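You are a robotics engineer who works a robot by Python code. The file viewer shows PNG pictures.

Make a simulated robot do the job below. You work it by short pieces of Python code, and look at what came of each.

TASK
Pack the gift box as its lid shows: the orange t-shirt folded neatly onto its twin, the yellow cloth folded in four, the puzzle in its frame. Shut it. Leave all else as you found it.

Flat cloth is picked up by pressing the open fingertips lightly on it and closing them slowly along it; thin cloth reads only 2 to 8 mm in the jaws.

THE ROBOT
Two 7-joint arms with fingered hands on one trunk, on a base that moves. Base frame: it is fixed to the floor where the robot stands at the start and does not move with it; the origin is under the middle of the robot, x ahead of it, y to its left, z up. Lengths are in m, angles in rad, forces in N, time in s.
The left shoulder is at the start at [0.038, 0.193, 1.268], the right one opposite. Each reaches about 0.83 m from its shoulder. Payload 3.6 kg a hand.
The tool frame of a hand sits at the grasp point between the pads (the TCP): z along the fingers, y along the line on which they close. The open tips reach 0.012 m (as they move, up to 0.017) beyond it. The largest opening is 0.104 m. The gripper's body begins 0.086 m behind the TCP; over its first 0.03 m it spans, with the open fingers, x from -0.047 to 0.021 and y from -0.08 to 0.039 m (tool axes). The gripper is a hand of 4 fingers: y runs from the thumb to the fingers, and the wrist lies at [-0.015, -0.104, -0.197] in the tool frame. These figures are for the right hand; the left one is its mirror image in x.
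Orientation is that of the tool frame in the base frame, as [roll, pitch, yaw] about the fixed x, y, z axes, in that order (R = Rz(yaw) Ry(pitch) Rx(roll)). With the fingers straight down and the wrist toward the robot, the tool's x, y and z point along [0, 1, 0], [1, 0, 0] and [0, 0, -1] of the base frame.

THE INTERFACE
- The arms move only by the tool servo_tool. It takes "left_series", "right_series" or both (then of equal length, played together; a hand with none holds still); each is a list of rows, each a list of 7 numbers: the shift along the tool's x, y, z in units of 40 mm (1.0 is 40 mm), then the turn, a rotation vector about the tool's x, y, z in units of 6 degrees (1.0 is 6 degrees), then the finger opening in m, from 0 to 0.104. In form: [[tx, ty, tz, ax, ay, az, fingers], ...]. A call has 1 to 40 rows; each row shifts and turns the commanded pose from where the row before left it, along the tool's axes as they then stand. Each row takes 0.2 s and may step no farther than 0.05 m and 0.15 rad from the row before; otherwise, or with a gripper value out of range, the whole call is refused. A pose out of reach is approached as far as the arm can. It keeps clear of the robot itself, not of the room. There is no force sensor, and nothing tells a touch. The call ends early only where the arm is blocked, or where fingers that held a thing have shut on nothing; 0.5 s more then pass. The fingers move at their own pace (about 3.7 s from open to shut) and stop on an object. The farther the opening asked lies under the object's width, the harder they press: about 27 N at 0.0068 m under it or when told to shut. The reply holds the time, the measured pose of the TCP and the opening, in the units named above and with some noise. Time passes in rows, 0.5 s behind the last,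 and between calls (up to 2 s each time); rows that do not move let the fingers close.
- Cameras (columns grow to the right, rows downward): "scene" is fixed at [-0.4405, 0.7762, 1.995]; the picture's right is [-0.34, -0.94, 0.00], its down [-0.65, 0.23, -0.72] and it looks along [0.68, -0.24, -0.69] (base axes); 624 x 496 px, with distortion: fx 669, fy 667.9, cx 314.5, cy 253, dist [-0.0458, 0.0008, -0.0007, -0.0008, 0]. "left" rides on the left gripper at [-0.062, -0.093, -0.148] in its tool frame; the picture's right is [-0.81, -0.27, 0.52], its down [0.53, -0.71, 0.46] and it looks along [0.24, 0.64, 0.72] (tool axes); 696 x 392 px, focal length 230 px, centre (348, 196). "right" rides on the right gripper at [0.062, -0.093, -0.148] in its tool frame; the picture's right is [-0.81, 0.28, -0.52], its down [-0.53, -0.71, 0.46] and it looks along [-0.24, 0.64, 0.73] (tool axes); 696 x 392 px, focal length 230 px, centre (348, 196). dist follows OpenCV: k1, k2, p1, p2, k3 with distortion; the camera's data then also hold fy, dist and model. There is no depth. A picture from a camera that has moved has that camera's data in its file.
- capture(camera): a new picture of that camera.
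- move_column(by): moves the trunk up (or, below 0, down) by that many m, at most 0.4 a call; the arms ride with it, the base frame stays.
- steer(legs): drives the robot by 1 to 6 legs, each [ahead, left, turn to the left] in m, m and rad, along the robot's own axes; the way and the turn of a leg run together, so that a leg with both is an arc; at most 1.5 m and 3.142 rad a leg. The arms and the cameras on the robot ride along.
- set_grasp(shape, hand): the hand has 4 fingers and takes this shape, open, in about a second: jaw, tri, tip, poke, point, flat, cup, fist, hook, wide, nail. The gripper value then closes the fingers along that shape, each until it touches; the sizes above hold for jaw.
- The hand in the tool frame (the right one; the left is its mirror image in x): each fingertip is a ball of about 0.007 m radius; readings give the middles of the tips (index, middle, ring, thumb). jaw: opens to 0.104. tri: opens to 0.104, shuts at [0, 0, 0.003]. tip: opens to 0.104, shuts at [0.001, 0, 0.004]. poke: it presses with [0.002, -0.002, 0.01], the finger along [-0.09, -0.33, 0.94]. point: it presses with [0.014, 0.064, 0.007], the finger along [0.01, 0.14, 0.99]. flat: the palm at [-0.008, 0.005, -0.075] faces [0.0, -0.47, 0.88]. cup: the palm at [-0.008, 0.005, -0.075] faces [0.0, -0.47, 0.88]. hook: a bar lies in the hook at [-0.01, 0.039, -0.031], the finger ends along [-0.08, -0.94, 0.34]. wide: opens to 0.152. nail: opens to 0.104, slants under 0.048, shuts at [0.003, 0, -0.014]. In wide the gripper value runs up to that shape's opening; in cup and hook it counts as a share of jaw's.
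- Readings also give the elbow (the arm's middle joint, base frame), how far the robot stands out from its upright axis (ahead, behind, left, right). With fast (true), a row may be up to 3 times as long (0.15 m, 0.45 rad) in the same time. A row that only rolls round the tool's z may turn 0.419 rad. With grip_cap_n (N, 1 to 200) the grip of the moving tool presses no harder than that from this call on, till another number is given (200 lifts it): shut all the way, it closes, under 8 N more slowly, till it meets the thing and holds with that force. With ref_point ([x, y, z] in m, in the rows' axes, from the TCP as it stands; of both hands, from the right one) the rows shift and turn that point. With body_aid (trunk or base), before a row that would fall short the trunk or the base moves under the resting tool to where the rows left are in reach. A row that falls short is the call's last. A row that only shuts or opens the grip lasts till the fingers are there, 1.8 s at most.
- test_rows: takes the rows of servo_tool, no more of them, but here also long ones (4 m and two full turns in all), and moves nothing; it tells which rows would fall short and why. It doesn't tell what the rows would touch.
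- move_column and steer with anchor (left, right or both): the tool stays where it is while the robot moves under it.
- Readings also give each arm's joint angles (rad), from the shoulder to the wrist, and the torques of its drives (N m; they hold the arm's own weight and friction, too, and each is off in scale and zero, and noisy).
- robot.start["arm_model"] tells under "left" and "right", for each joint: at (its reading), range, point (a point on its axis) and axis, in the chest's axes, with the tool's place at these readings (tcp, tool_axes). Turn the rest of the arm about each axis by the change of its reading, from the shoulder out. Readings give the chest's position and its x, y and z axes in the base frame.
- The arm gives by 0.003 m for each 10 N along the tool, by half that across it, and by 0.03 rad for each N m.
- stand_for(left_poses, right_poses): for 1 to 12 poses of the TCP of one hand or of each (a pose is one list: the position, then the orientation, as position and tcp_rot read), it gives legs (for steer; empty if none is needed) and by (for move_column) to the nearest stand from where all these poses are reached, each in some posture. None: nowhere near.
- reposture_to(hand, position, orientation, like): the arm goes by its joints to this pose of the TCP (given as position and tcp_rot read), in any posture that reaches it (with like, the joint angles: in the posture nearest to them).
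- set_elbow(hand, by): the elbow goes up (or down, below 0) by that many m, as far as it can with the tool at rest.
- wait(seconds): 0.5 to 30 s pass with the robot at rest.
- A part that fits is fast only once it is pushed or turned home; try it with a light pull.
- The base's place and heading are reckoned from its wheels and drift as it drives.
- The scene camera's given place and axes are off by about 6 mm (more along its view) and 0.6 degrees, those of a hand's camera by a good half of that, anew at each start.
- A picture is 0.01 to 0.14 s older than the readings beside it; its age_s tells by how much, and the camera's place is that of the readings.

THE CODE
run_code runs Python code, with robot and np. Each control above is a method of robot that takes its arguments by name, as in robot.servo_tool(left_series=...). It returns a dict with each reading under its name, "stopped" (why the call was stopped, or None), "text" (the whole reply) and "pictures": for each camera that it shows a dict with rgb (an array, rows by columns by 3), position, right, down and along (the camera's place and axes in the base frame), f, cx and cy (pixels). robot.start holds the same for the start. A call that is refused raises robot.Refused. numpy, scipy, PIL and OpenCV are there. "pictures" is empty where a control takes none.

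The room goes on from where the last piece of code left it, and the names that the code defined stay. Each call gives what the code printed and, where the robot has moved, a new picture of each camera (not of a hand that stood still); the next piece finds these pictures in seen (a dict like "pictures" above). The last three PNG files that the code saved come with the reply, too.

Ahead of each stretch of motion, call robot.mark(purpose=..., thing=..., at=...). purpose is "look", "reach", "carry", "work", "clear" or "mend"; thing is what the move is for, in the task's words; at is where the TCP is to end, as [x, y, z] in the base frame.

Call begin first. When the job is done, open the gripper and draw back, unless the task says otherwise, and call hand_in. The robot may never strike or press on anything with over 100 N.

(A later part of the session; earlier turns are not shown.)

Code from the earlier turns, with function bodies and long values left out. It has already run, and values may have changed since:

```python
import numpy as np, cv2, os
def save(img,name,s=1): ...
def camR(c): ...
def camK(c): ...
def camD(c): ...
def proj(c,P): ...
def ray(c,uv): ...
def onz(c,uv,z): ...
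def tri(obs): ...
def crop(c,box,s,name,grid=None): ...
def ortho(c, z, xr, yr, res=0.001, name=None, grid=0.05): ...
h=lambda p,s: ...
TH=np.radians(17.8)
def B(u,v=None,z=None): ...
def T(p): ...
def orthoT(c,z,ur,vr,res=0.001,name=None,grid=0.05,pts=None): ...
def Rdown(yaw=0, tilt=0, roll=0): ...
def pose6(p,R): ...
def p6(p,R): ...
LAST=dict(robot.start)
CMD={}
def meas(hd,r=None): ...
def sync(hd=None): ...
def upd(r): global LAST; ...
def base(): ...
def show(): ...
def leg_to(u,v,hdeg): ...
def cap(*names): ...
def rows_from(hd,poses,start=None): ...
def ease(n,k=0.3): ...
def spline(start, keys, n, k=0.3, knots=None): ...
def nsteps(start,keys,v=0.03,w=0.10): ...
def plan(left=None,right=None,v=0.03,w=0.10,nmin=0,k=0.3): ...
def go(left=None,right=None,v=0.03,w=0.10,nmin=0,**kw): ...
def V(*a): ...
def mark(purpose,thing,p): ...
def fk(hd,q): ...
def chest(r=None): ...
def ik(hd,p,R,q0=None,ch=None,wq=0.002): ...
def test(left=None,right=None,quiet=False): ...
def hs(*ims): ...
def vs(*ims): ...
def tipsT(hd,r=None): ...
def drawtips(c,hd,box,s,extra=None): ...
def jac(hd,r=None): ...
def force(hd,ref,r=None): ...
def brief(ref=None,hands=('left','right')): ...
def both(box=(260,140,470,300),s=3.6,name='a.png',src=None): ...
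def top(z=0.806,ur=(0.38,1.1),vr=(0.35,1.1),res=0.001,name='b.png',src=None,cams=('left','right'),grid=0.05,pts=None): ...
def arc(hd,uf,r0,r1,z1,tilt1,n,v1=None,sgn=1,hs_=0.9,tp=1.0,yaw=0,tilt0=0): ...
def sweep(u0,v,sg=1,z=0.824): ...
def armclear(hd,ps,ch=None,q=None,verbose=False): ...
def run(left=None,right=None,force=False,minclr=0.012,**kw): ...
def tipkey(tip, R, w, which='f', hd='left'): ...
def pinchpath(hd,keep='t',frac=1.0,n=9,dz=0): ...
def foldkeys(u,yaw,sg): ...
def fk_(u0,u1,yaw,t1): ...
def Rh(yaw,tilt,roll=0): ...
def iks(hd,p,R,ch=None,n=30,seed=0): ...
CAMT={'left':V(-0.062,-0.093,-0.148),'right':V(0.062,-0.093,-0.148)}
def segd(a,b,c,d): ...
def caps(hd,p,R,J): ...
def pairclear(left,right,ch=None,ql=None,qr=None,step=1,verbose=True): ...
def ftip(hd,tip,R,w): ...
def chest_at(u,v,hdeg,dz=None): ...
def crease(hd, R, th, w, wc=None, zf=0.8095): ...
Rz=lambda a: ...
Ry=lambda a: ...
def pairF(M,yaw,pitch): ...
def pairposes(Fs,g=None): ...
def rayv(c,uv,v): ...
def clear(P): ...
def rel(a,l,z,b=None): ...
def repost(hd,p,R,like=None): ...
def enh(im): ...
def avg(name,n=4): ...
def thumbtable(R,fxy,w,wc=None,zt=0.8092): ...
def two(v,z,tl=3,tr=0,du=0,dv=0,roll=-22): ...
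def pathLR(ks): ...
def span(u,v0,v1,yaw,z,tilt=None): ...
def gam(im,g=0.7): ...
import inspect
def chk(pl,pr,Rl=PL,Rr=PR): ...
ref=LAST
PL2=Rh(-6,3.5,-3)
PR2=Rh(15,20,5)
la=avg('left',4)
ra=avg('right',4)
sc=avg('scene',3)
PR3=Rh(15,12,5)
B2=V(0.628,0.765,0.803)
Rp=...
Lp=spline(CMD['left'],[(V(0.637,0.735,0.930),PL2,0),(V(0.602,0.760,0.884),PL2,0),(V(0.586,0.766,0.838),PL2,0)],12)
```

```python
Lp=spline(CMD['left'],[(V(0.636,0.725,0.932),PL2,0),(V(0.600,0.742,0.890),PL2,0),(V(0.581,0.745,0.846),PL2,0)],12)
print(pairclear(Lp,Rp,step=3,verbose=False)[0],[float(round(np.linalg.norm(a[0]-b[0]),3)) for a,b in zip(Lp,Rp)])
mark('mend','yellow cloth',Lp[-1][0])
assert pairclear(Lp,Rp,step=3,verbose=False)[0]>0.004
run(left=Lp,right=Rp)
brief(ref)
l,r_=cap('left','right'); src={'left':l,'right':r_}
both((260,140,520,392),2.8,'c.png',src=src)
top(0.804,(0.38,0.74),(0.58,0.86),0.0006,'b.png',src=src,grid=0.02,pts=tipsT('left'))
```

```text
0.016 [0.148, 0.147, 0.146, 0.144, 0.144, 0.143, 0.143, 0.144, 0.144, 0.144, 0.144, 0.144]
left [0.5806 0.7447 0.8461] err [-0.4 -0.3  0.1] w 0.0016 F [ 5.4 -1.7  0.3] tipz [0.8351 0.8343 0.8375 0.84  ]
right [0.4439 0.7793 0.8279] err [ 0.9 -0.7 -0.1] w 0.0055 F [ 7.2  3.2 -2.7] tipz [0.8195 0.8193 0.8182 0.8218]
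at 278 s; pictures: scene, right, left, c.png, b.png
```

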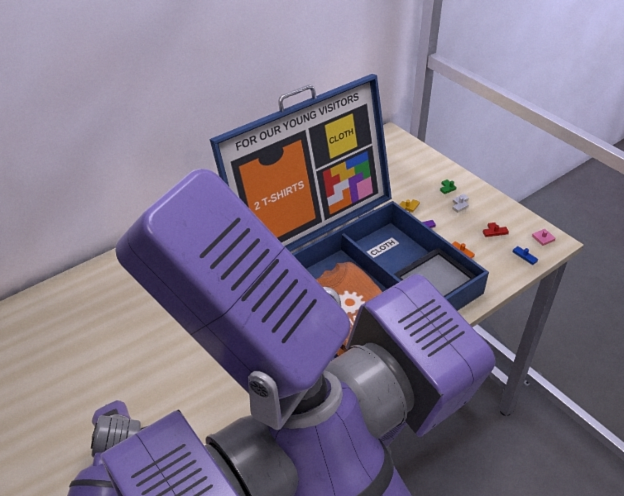

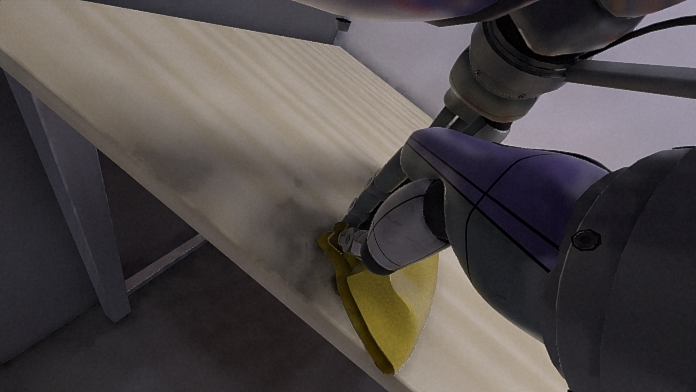

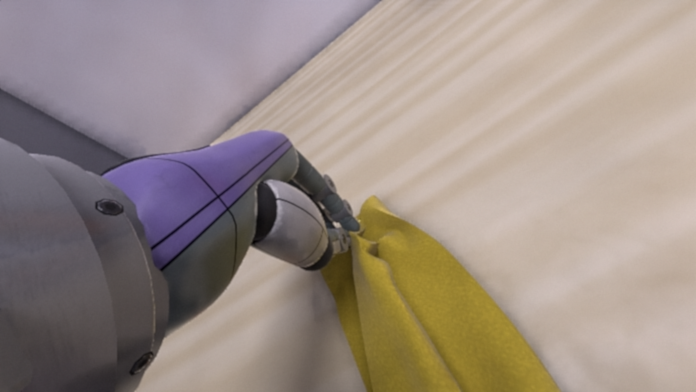

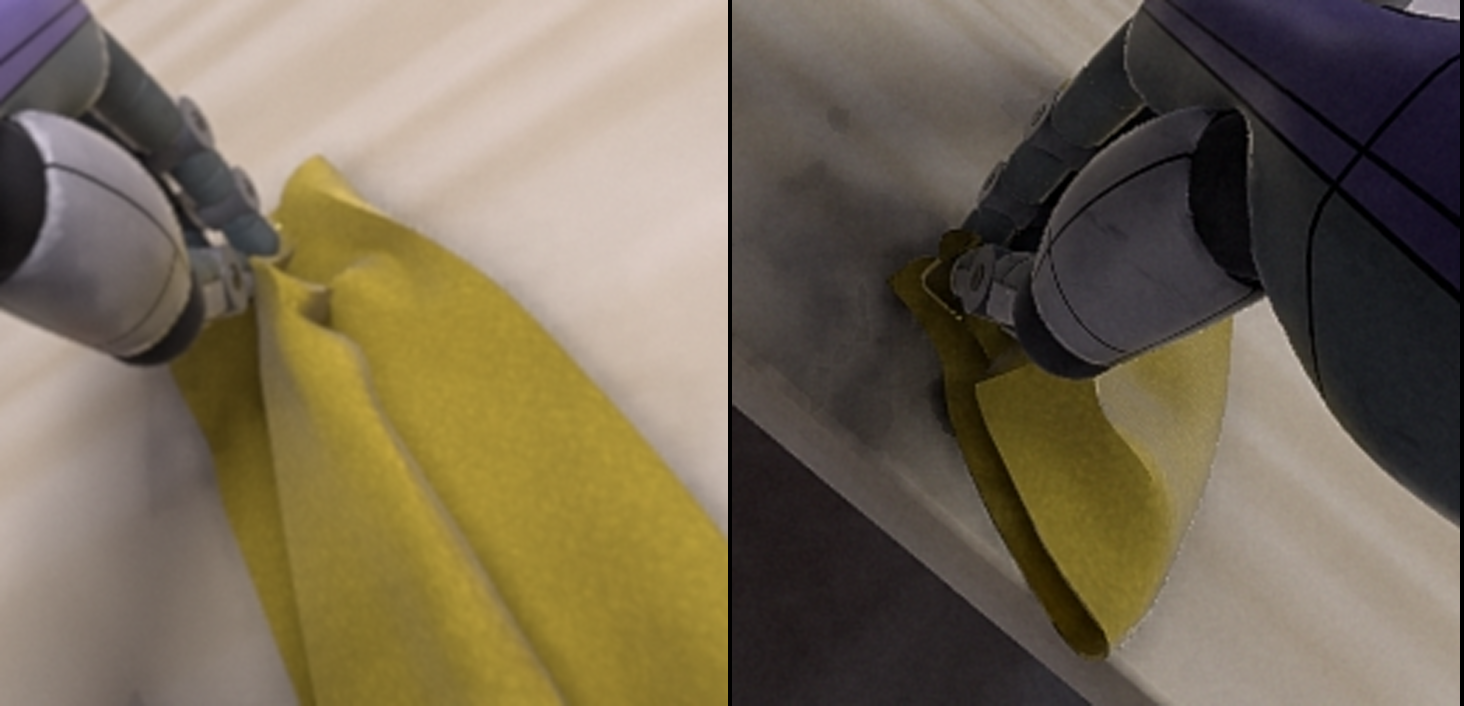

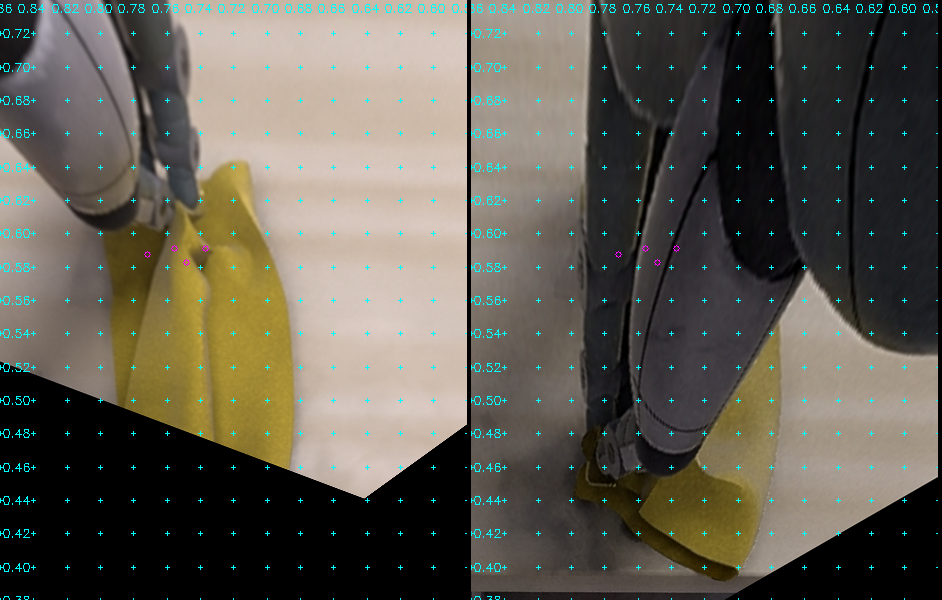

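```python
mark('mend','yellow cloth',V(0.584,0.779,0.818))
Lp=spline(CMD['left'],[(V(0.583,0.768,0.838),PL2,0),(V(0.584,0.779,0.819),PL2,0)],6)
Rp=spline(CMD['right'],[(V(0.443,0.782,0.822),PR3,0)],6)
print(pairclear(Lp,Rp,step=3,verbose=False)[0])
run(left=Lp,right=Rp)
brief(ref)
l,r_=cap('left','right'); src={'left':l,'right':r_}
both((260,140,520,392),2.8,'c.png',src=src)
top(0.804,(0.38,0.74),(0.62,0.86),0.0005,'b.png',src=src,grid=0.02,pts=tipsT('left'))
```

```text
0.014
left [0.5839 0.7788 0.8197] err [-0.1 -0.2  0.7] w 0.0016 F [14.  -7.5 -5.6] tipz [0.8087 0.8079 0.8111 0.8136]
right [0.4437 0.7807 0.8225] err [ 0.7 -1.3  0.5] w 0.0055 F [ 5.4  2.1 -1.9] tipz [0.8141 0.8139 0.8128 0.8164]
at 280 s; pictures: scene, right, left, c.png, b.png
```

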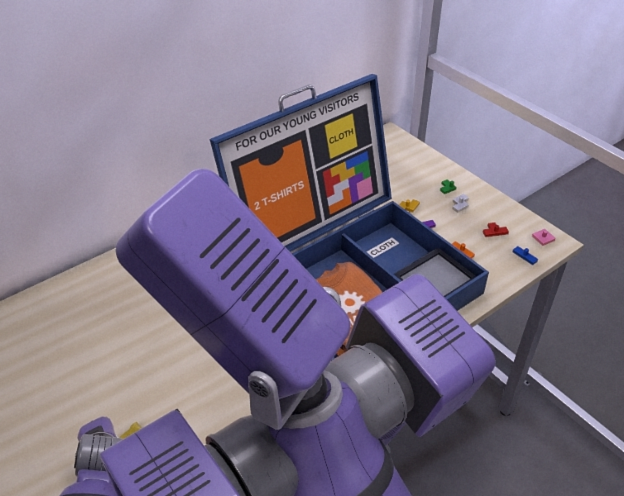

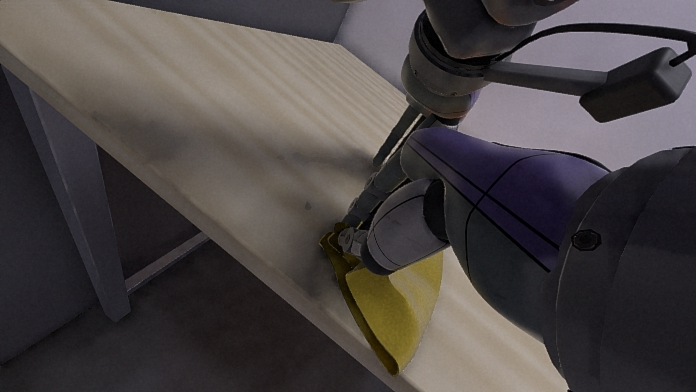

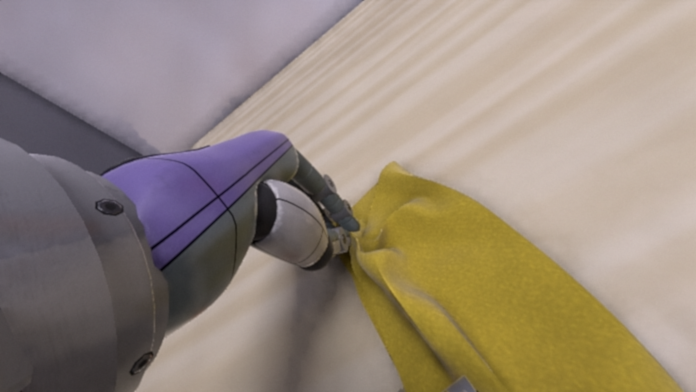

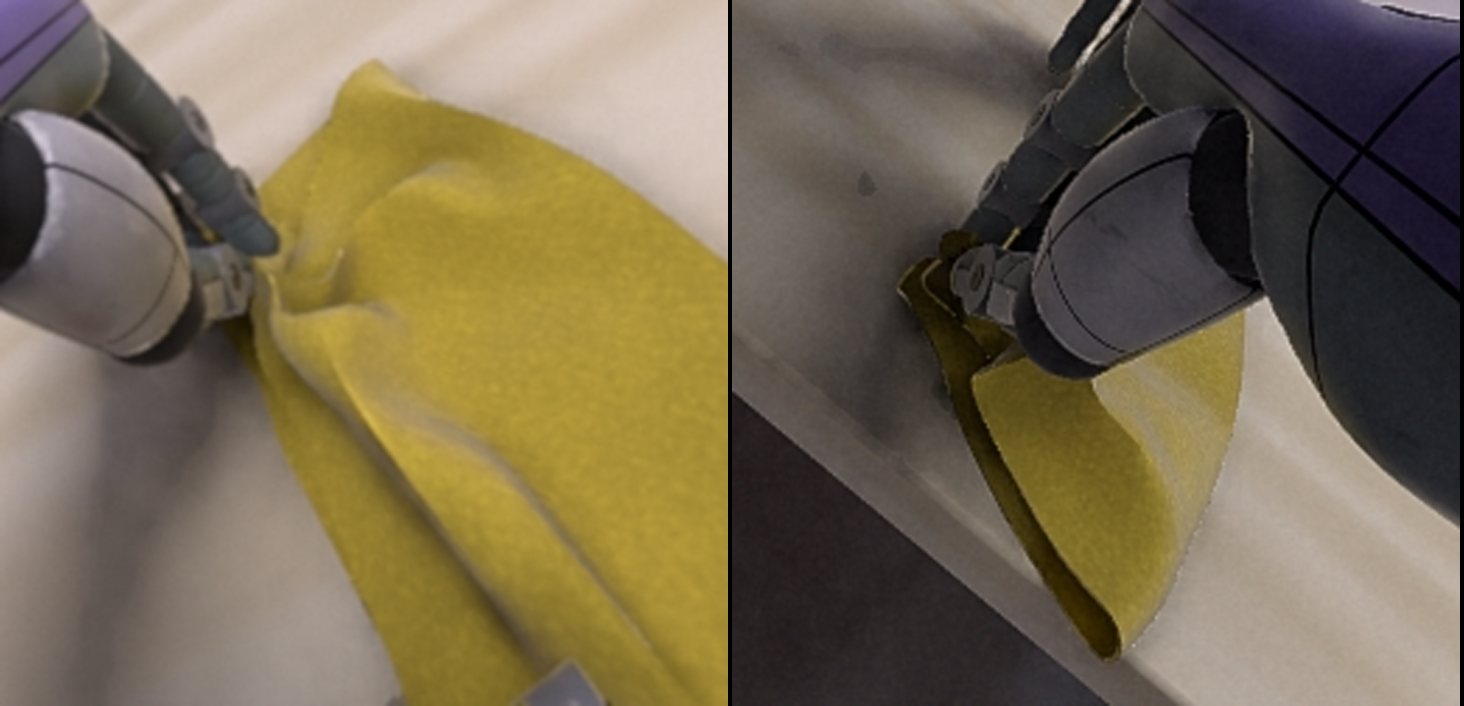

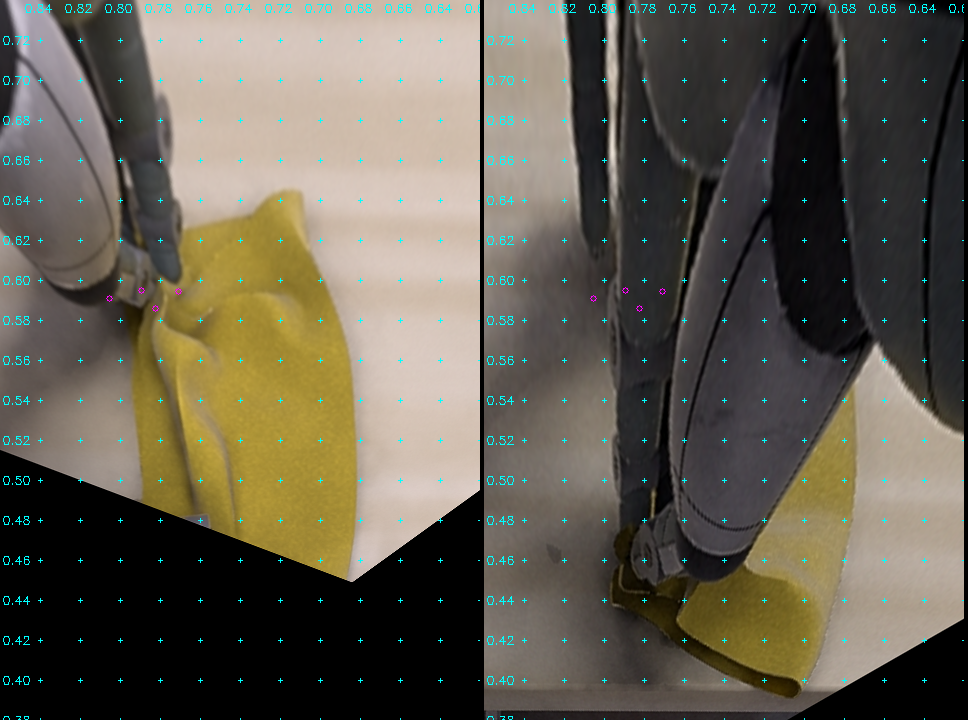

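```python
ref2=LAST
mark('mend','yellow cloth',V(0.592,0.778,0.813))
p0=CMD['left'][0].copy()
Lp=[(V(0.584,0.779,0.8155),PL2,0),(V(0.584,0.779,0.8135),PL2,0)]+[(V(0.584+0.008*i/6,0.779-0.001*i/6,0.8132),PL2,0.012+0.024*i/6) for i in range(7)]+[(V(0.592,0.778,0.8132),PL2,0.036)]
run(left=Lp)
brief(ref2)
l,r_=cap('left','right'); src={'left':l,'right':r_}
both((260,140,520,392),2.8,'c.png',src=src)
save(orthoT(l,0.806,(0.46,0.68),(0.66,0.84),0.0003,grid=0.02,pts=tipsT('left')),'b.png')
```

```text
left [0.591  0.7775 0.8152] err [-1.  -0.5  2. ] w 0.0403 F [-3.   2.1  4.9] tipz [0.8055 0.8046 0.8081 0.804 ]
right [0.4432 0.7808 0.8227] err [ 0.2 -1.2  0.7] w 0.0055 F [-0.1 -0.   0.2] tipz [0.8143 0.8141 0.813  0.8166]
at 282 s; pictures: scene, left, c.png, b.png
```

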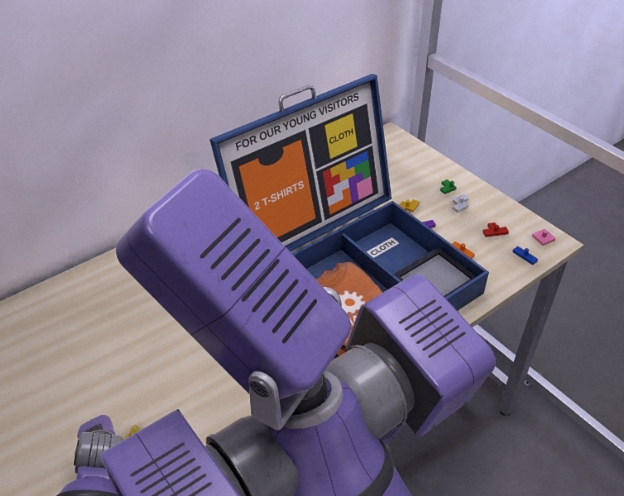

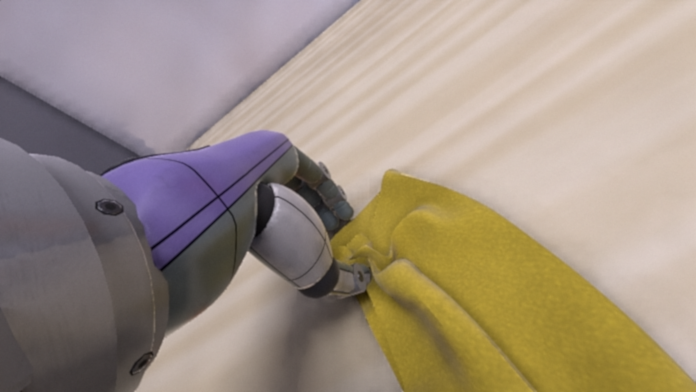

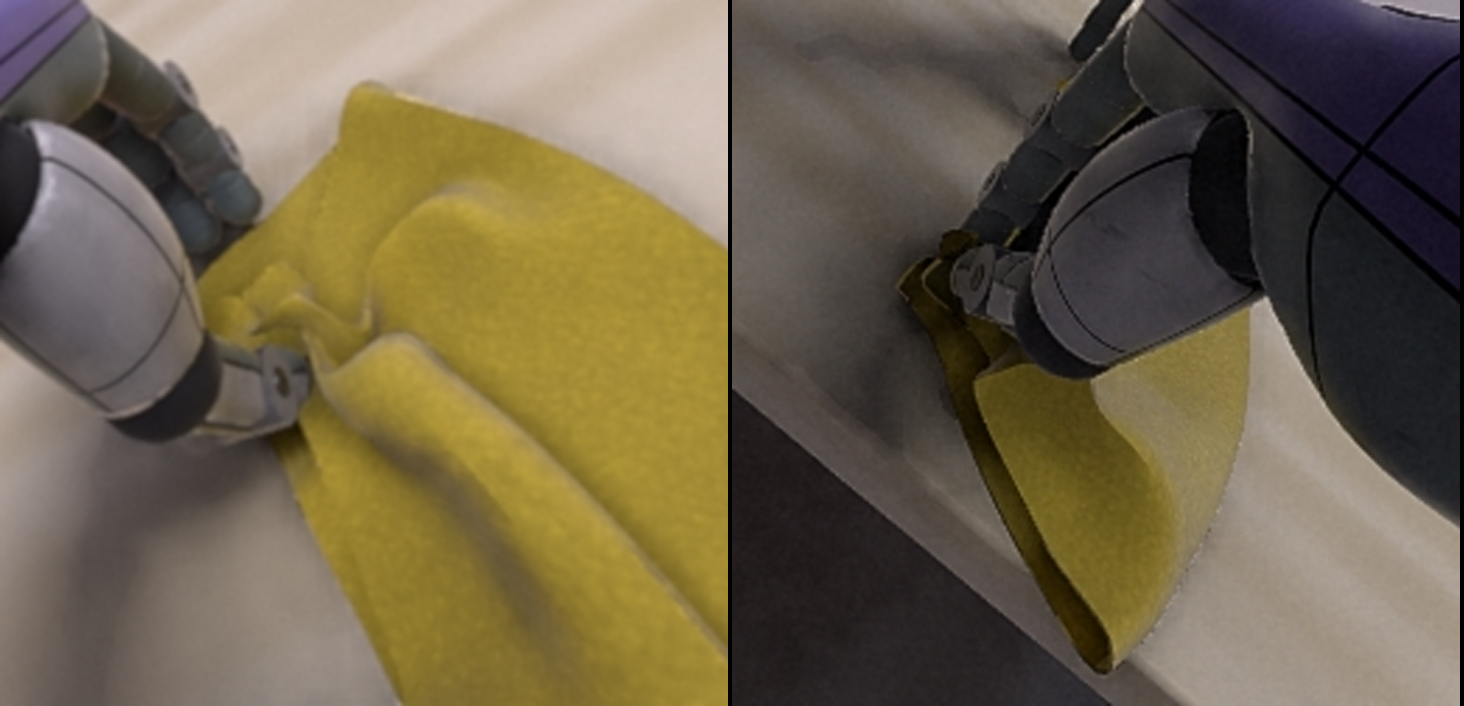

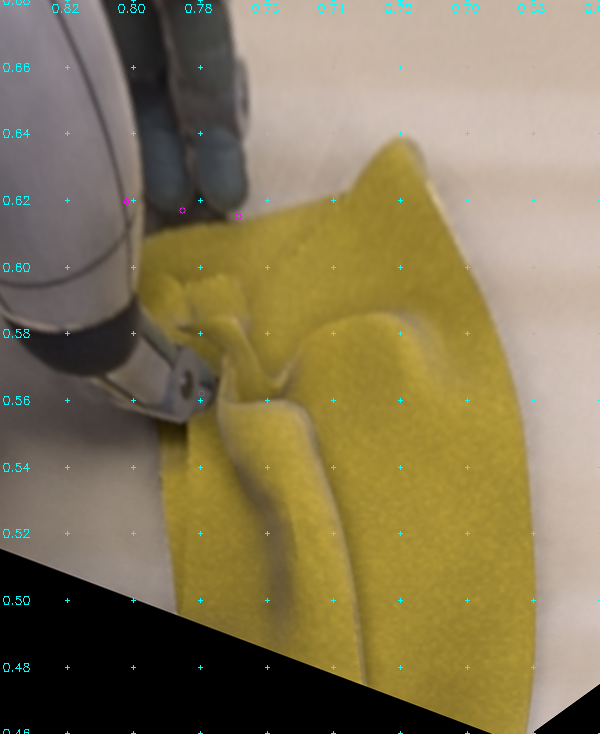

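```python
RS=Rh(-4,-8,0); w=0.02
k1=ftip('left',V(0.592,0.772,0.824),RS,w); k2=ftip('left',V(0.586,0.772,0.8115),RS,w); k3=ftip('left',V(0.622,0.780,0.8110),RS,w); k4=ftip('left',V(0.632,0.782,0.826),RS,w)
k0=(CMD['left'][0]+V(0,0,0.014),Rh(-5,0,-2),0.036)
Lp=spline(CMD['left'],[k0,k1,k2],8,knots=[0,2,5,7])+spline(k2,[k3,k4],9,knots=[0,7,9])
print(pairclear(Lp,[CMD['right']]*len(Lp),step=2,verbose=False)[0])
mark('mend','yellow cloth',k4[0])
run(left=Lp)
l,r_=cap('left','right'); src={'left':l,'right':r_}
both((260,140,520,392),2.8,'c.png',src=src)
save(orthoT(l,0.806,(0.48,0.70),(0.66,0.84),0.0003,grid=0.02,pts=tipsT('left')),'b.png')
```

```text
0.02
at 286 s; pictures: scene, left, c.png, b.png
```

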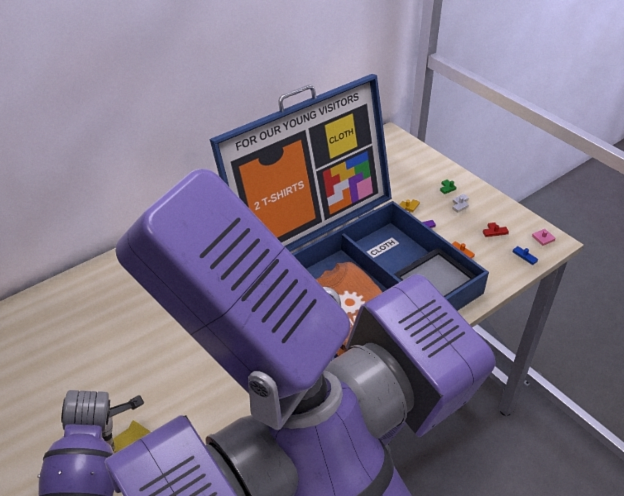

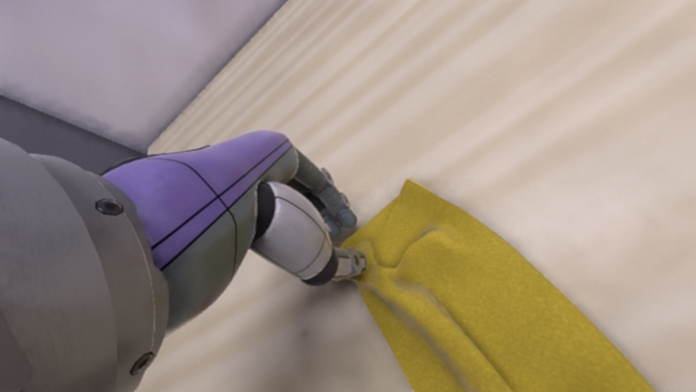

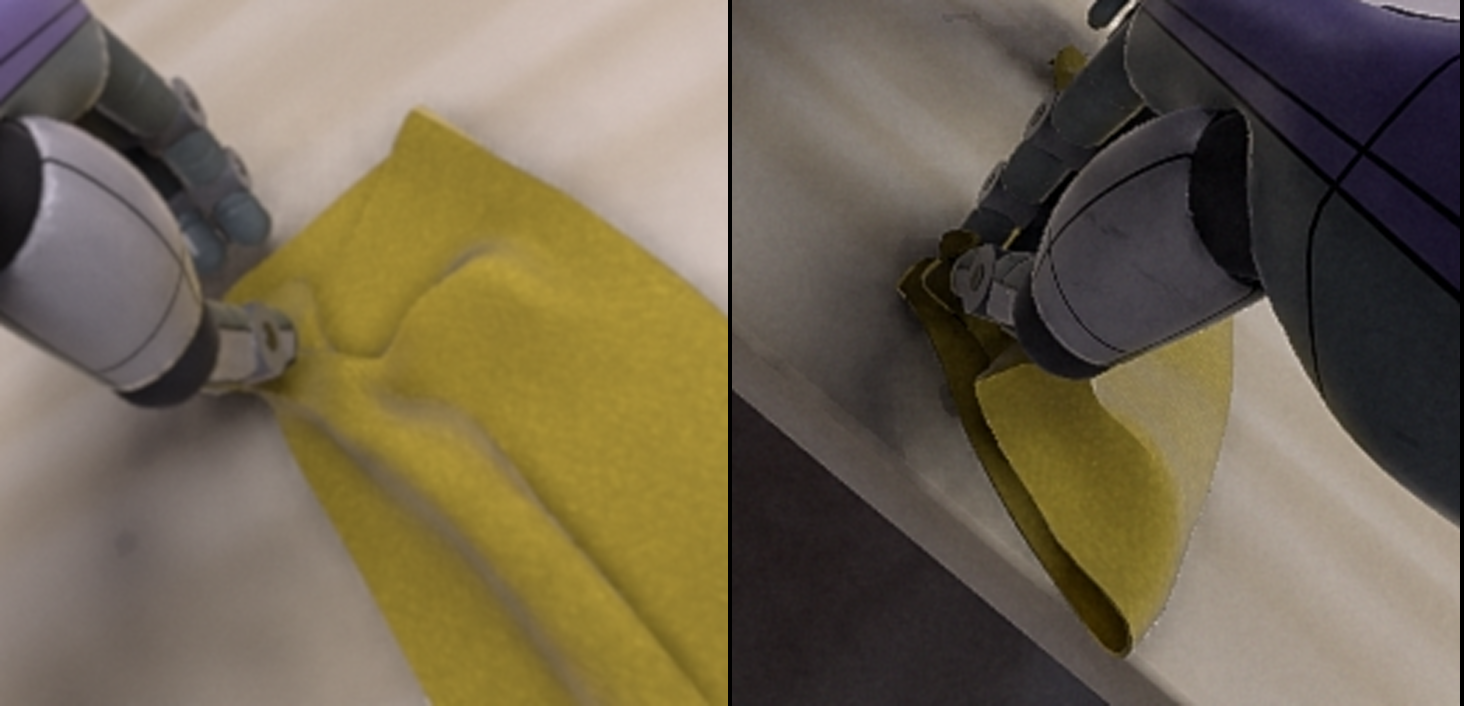

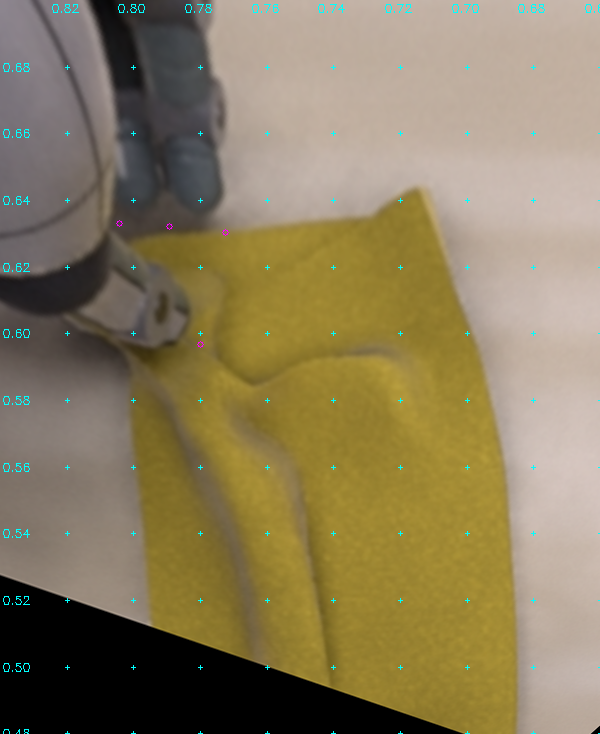

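```python
la=avg('left',6); ra=avg('right',6)
def gam(im,g=0.5): return (255*(im/255.)**g).astype(np.uint8)
def yl(c,box,s):
    im=crop(c,box,s,None).astype(float); y=im[...,0]+im[...,1]; m=(im[...,0]-im[...,2])>40
    lo,hi=np.percentile(y[m],1),np.percentile(y[m],99.5); g=((y-lo)/(hi-lo)*255).clip(0,255)
    out=im.copy(); out[m]=g[m,None]; return out.astype(np.uint8)
save(hs(yl(la,(310,165,470,345),5),gam(crop(ra,(350,130,420,200),9,None,10))),'a.png')
```

```text
at 286 s; pictures: a.png
```

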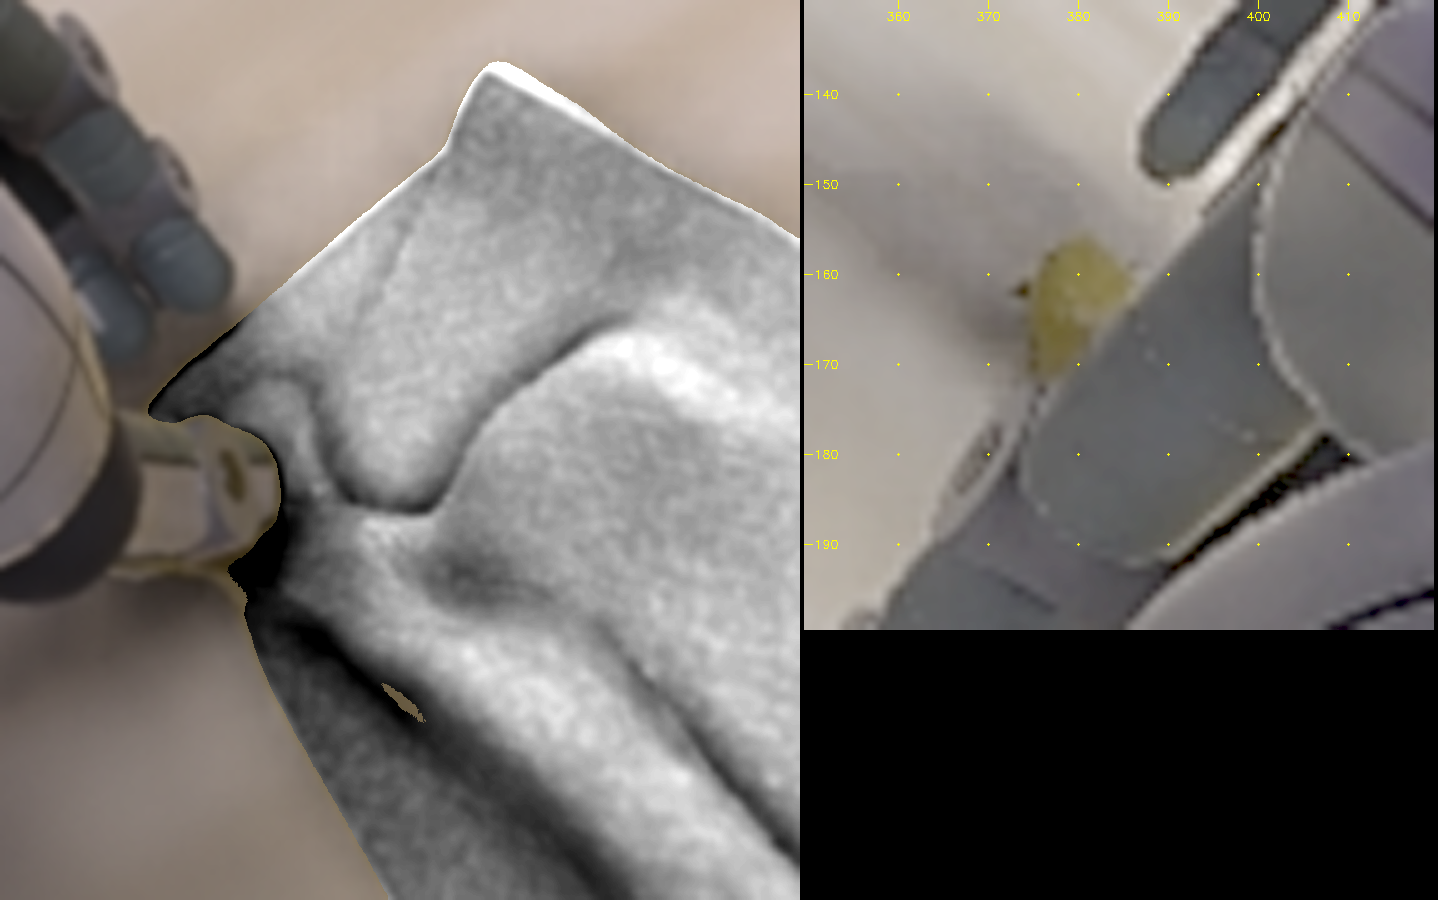

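```python
PL3=Rh(-4,3,-2)
mark('mend','yellow cloth',V(0.602,0.812,0.833))
P=plan(left=[(V(0.610,0.795,0.838),Rh(-4,-2,-1),0.024),(V(0.602,0.815,0.836),PL3,0.028)],v=0.015,w=0.05)
print(pairclear(P['left'],[CMD['right']]*len(P['left']),step=2,verbose=False)[0])
run(**P)
lb=avg('left',5); rb=avg('right',4)
save(hs(yl(lb,(320,165,480,345),5),gam(crop(rb,(350,130,420,200),9,None,10))),'a.png')
save(orthoT(lb,0.806,(0.50,0.68),(0.68,0.86),0.0003,grid=0.02,pts=tipsT('left')),'b.png')
```

```text
0.037
at 288 s; pictures: scene, left, a.png, b.png
```

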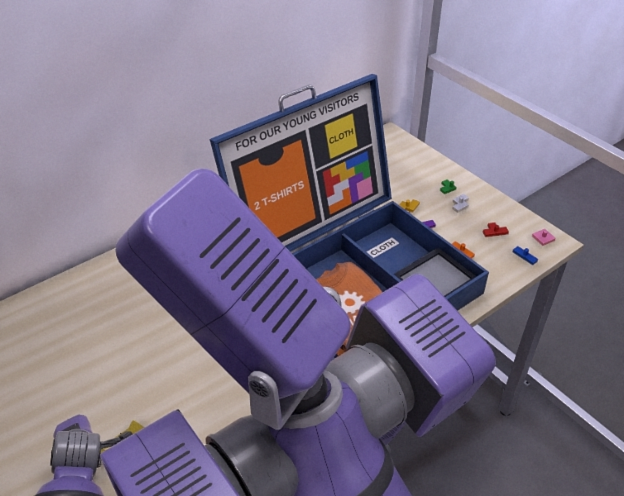

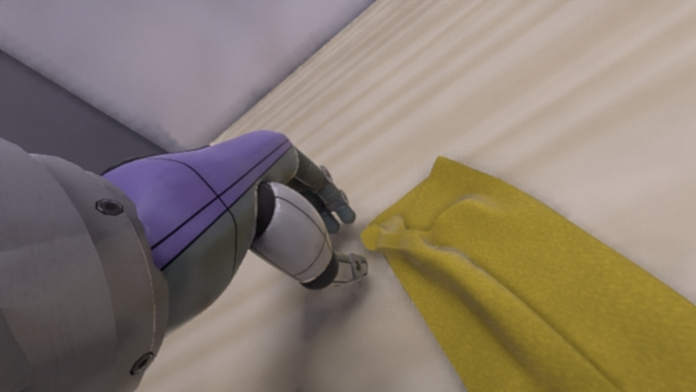

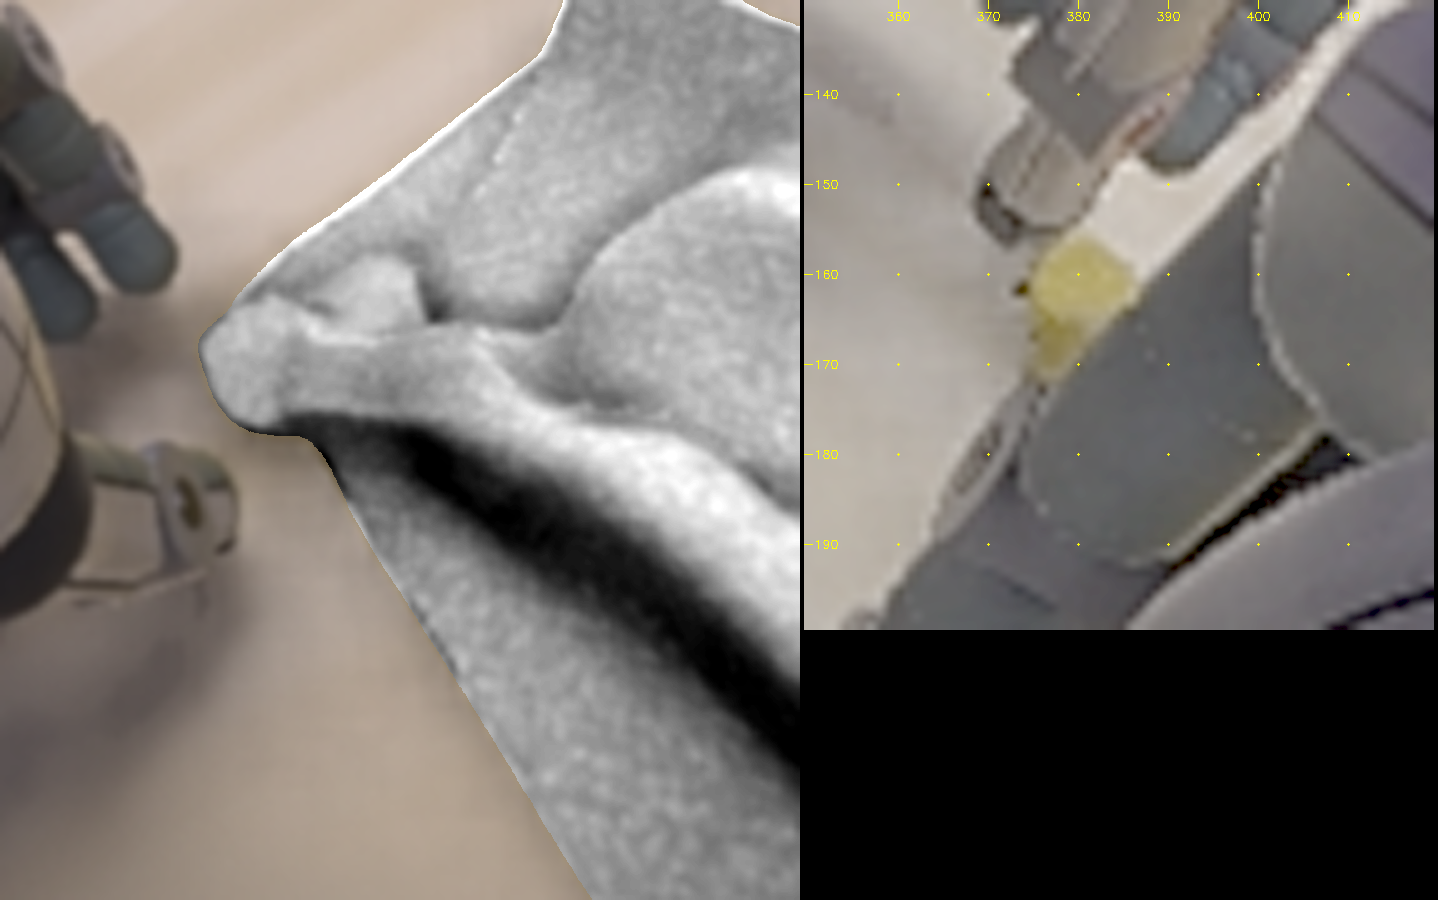

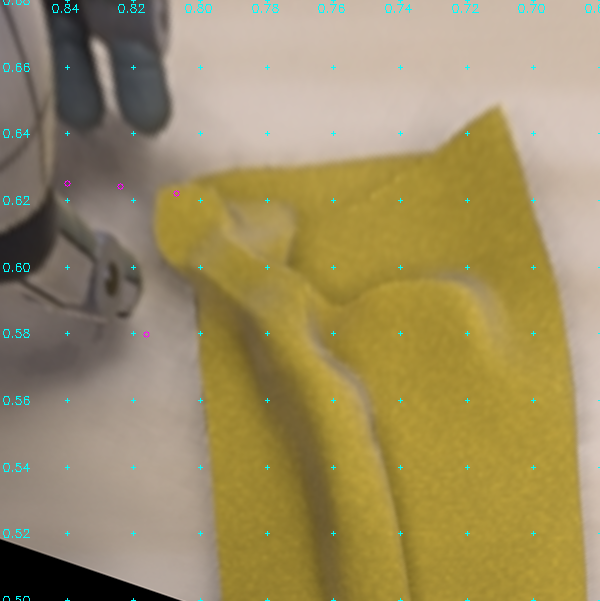

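```python
PM=Rh(0,1.5,3)
for pl,Rl in [((0.58,0.90,0.90),Rh(-55,10,0)),((0.56,0.90,0.90),Rh(-65,10,0)),((0.55,0.90,0.92),Rh(-45,10,0))]:
    chk(pl,(0.51,0.741,0.812),Rl,PM); chk(pl,(0.53,0.73,0.94),Rl,PM)
    print(armclear('left',[(V(*pl),Rl,0)],verbose=True))
    c=dict(lb); Rb=Rz(np.degrees(TH))@Rl if False else None
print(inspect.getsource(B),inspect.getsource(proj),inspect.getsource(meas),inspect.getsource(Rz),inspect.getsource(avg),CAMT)
```

```text
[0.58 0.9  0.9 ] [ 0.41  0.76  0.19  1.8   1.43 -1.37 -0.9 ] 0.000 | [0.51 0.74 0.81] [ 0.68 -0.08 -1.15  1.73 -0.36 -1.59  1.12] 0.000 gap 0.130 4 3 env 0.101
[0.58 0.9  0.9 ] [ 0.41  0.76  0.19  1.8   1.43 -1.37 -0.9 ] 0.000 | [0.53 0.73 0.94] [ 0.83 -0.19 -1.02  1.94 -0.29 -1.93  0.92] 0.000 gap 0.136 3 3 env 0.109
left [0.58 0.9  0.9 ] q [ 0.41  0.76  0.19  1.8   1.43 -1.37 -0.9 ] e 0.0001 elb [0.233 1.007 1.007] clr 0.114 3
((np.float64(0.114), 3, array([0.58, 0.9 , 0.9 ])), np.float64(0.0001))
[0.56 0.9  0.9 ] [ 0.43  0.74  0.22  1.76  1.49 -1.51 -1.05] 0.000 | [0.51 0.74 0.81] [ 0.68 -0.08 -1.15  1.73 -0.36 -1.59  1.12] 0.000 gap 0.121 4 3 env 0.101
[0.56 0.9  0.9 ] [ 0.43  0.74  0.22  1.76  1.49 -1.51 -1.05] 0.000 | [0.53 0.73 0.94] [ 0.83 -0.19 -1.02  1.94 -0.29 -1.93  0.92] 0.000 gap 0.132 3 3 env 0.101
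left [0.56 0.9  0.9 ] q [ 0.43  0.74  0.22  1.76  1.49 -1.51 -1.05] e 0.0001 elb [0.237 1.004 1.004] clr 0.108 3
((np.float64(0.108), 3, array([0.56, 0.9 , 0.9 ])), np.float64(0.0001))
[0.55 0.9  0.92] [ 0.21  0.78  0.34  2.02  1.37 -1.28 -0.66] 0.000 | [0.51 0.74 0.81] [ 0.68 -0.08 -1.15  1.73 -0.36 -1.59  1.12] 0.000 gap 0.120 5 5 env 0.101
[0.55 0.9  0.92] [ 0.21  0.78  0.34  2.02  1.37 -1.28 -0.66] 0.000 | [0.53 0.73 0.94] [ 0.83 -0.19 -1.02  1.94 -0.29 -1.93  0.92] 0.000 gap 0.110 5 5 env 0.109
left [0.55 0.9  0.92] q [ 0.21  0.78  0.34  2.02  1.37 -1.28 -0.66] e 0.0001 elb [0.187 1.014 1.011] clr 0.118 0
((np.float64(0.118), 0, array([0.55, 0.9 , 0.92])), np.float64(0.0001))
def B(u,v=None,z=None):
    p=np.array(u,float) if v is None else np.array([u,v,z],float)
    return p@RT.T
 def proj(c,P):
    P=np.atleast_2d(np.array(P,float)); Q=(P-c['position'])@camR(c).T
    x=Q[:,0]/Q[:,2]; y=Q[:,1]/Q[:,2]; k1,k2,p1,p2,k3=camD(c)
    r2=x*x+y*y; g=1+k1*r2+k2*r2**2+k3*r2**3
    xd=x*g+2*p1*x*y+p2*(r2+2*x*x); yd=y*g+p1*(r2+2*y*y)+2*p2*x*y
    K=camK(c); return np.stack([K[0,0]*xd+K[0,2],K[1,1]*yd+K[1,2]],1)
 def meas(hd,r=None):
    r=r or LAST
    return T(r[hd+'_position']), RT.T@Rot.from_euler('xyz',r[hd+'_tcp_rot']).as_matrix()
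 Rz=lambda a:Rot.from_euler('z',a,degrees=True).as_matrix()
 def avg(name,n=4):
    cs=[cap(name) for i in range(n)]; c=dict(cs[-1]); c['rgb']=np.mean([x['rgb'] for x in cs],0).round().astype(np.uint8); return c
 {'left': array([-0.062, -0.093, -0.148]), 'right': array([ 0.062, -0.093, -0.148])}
at 288 s; pictures: none, as the robot has not moved
```

```python
mark('reach','yellow cloth',V(0.510,0.741,0.832))
p0=CMD['right'][0].copy()
Rp=[(V(0.443-0.010*i/4,0.782,0.822-0.002*i/4),Rh(15,12-1.5*i,5),0.012+0.022*i/4) for i in range(5)]+[(V(0.433,0.782,0.822),Rh(15,5,5),0.036)]
Rp+=spline(Rp[-1],[(V(0.440,0.778,0.845),Rh(12,4,4),0.046),(V(0.485,0.752,0.848),Rh(4,2,3),0.058),(V(0.510,0.741,0.834),PM,0.06)],9)
Lp=spline(CMD['left'],[(V(0.598,0.84,0.865),Rh(-18,5,0),0.028),(V(0.57,0.90,0.91),Rh(-55,10,0),0.028)],len(Rp))
print(pairclear(Lp,Rp,step=2,verbose=False)[0])
run(left=Lp,right=Rp)
l,r_=cap('left','right'); src={'left':l,'right':r_}
top(0.806,(0.36,0.70),(0.62,0.88),0.0005,'b.png',src=src,grid=0.02,pts=tipsT('right'))
```

```text
0.038
at 291 s; pictures: scene, right, left, b.png
```

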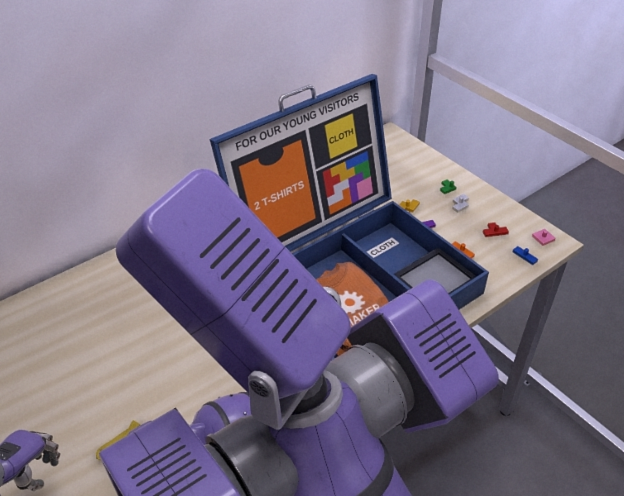

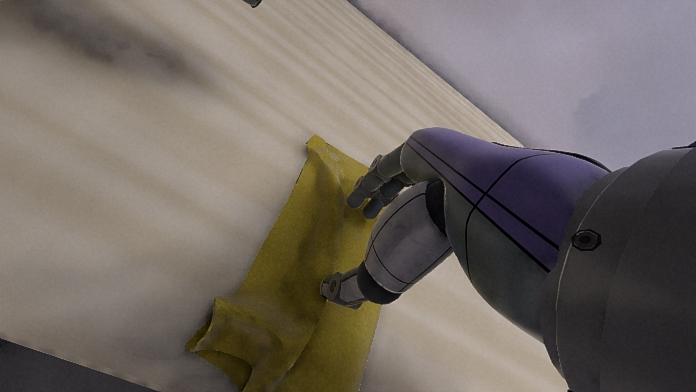

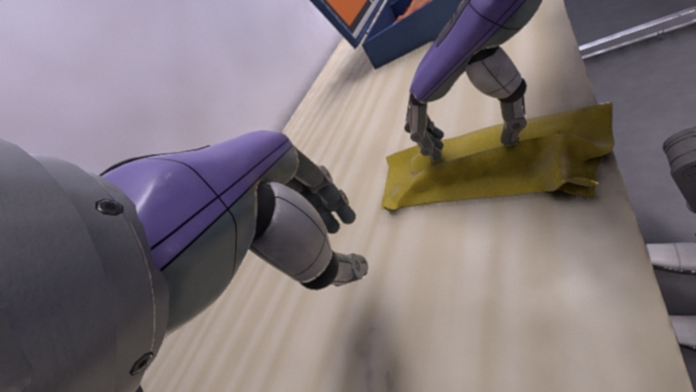

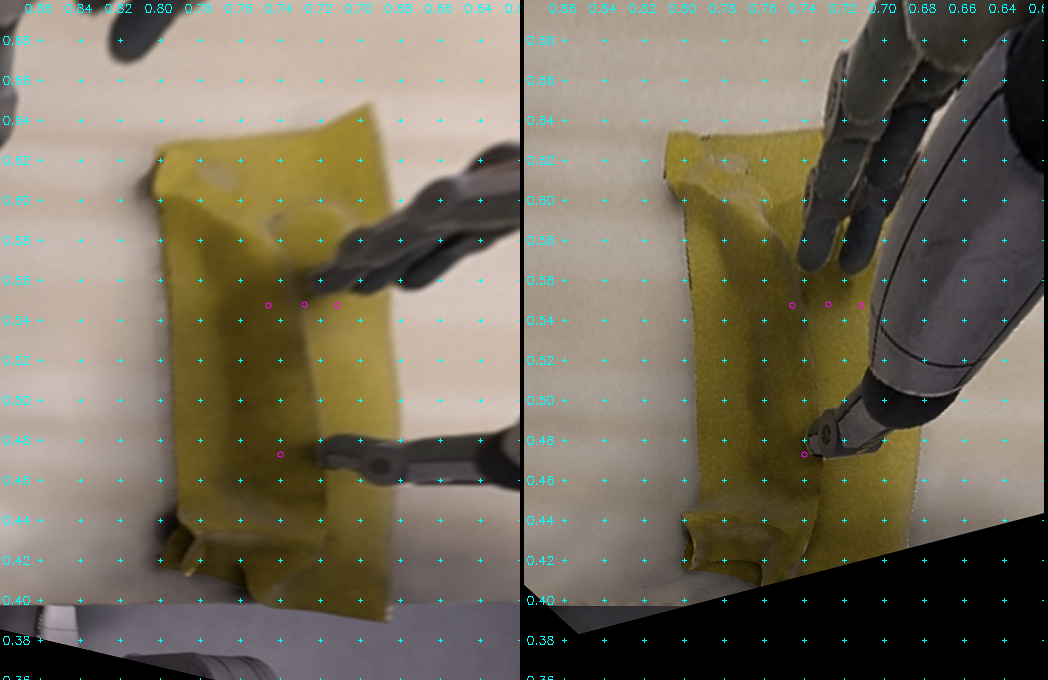

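```python
ref=LAST
mark('reach','yellow cloth',V(0.512,0.740,0.812))
go(right=[(V(0.512,0.740,0.8125),PM,0.06)],v=0.008,nmin=4)
brief(ref,('right',))
l,r_=cap('left','right'); src={'left':l,'right':r_}
save(hs(crop(l,(370,60,630,230),3,None),gam(crop(r_,(200,120,460,392),2.2,None),0.7)),'a.png')
```

```text
right [0.5125 0.7391 0.814 ] err [ 0.5 -0.9  1.5] w 0.058 F [0.5 2.3 2.3] tipz [0.8041 0.8035 0.8063 0.8034]
at 292 s; pictures: scene, right, a.png
```

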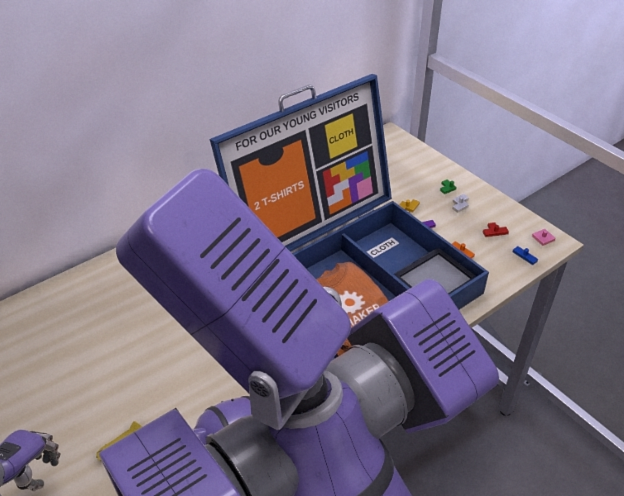

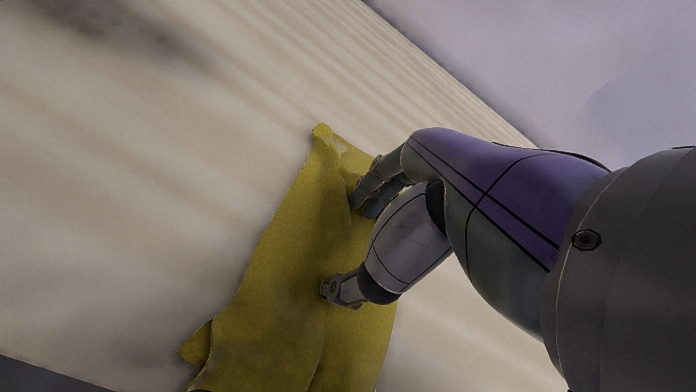

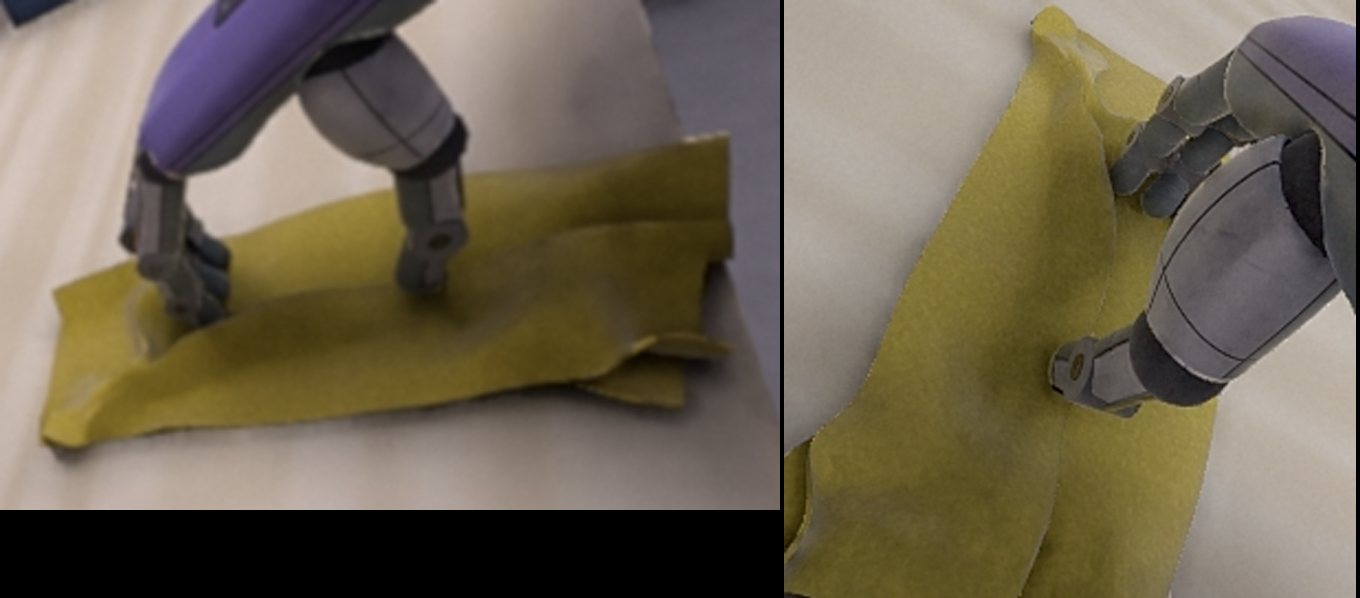

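```python
run(right=pinchpath('right','c',n=14,dz=-0.0004))
brief(ref,('right',)); print(tipsT('right'))
l,r_=cap('left','right'); src={'left':l,'right':r_}
save(hs(crop(l,(370,60,630,230),3,None),gam(crop(r_,(200,120,460,392),2.2,None),0.7)),'a.png')
```

```text
right [0.5124 0.7392 0.8134] err [ 0.4 -0.8  1.3] w 0.0 F [0.5 1.4 0.6] tipz [0.8031 0.8023 0.8039 0.8033]
[[0.5157 0.747  0.8101]
 [0.5145 0.7281 0.8093]
 [0.5124 0.7126 0.8109]
 [0.5127 0.7384 0.8103]]
at 298 s; pictures: scene, right, a.png
```

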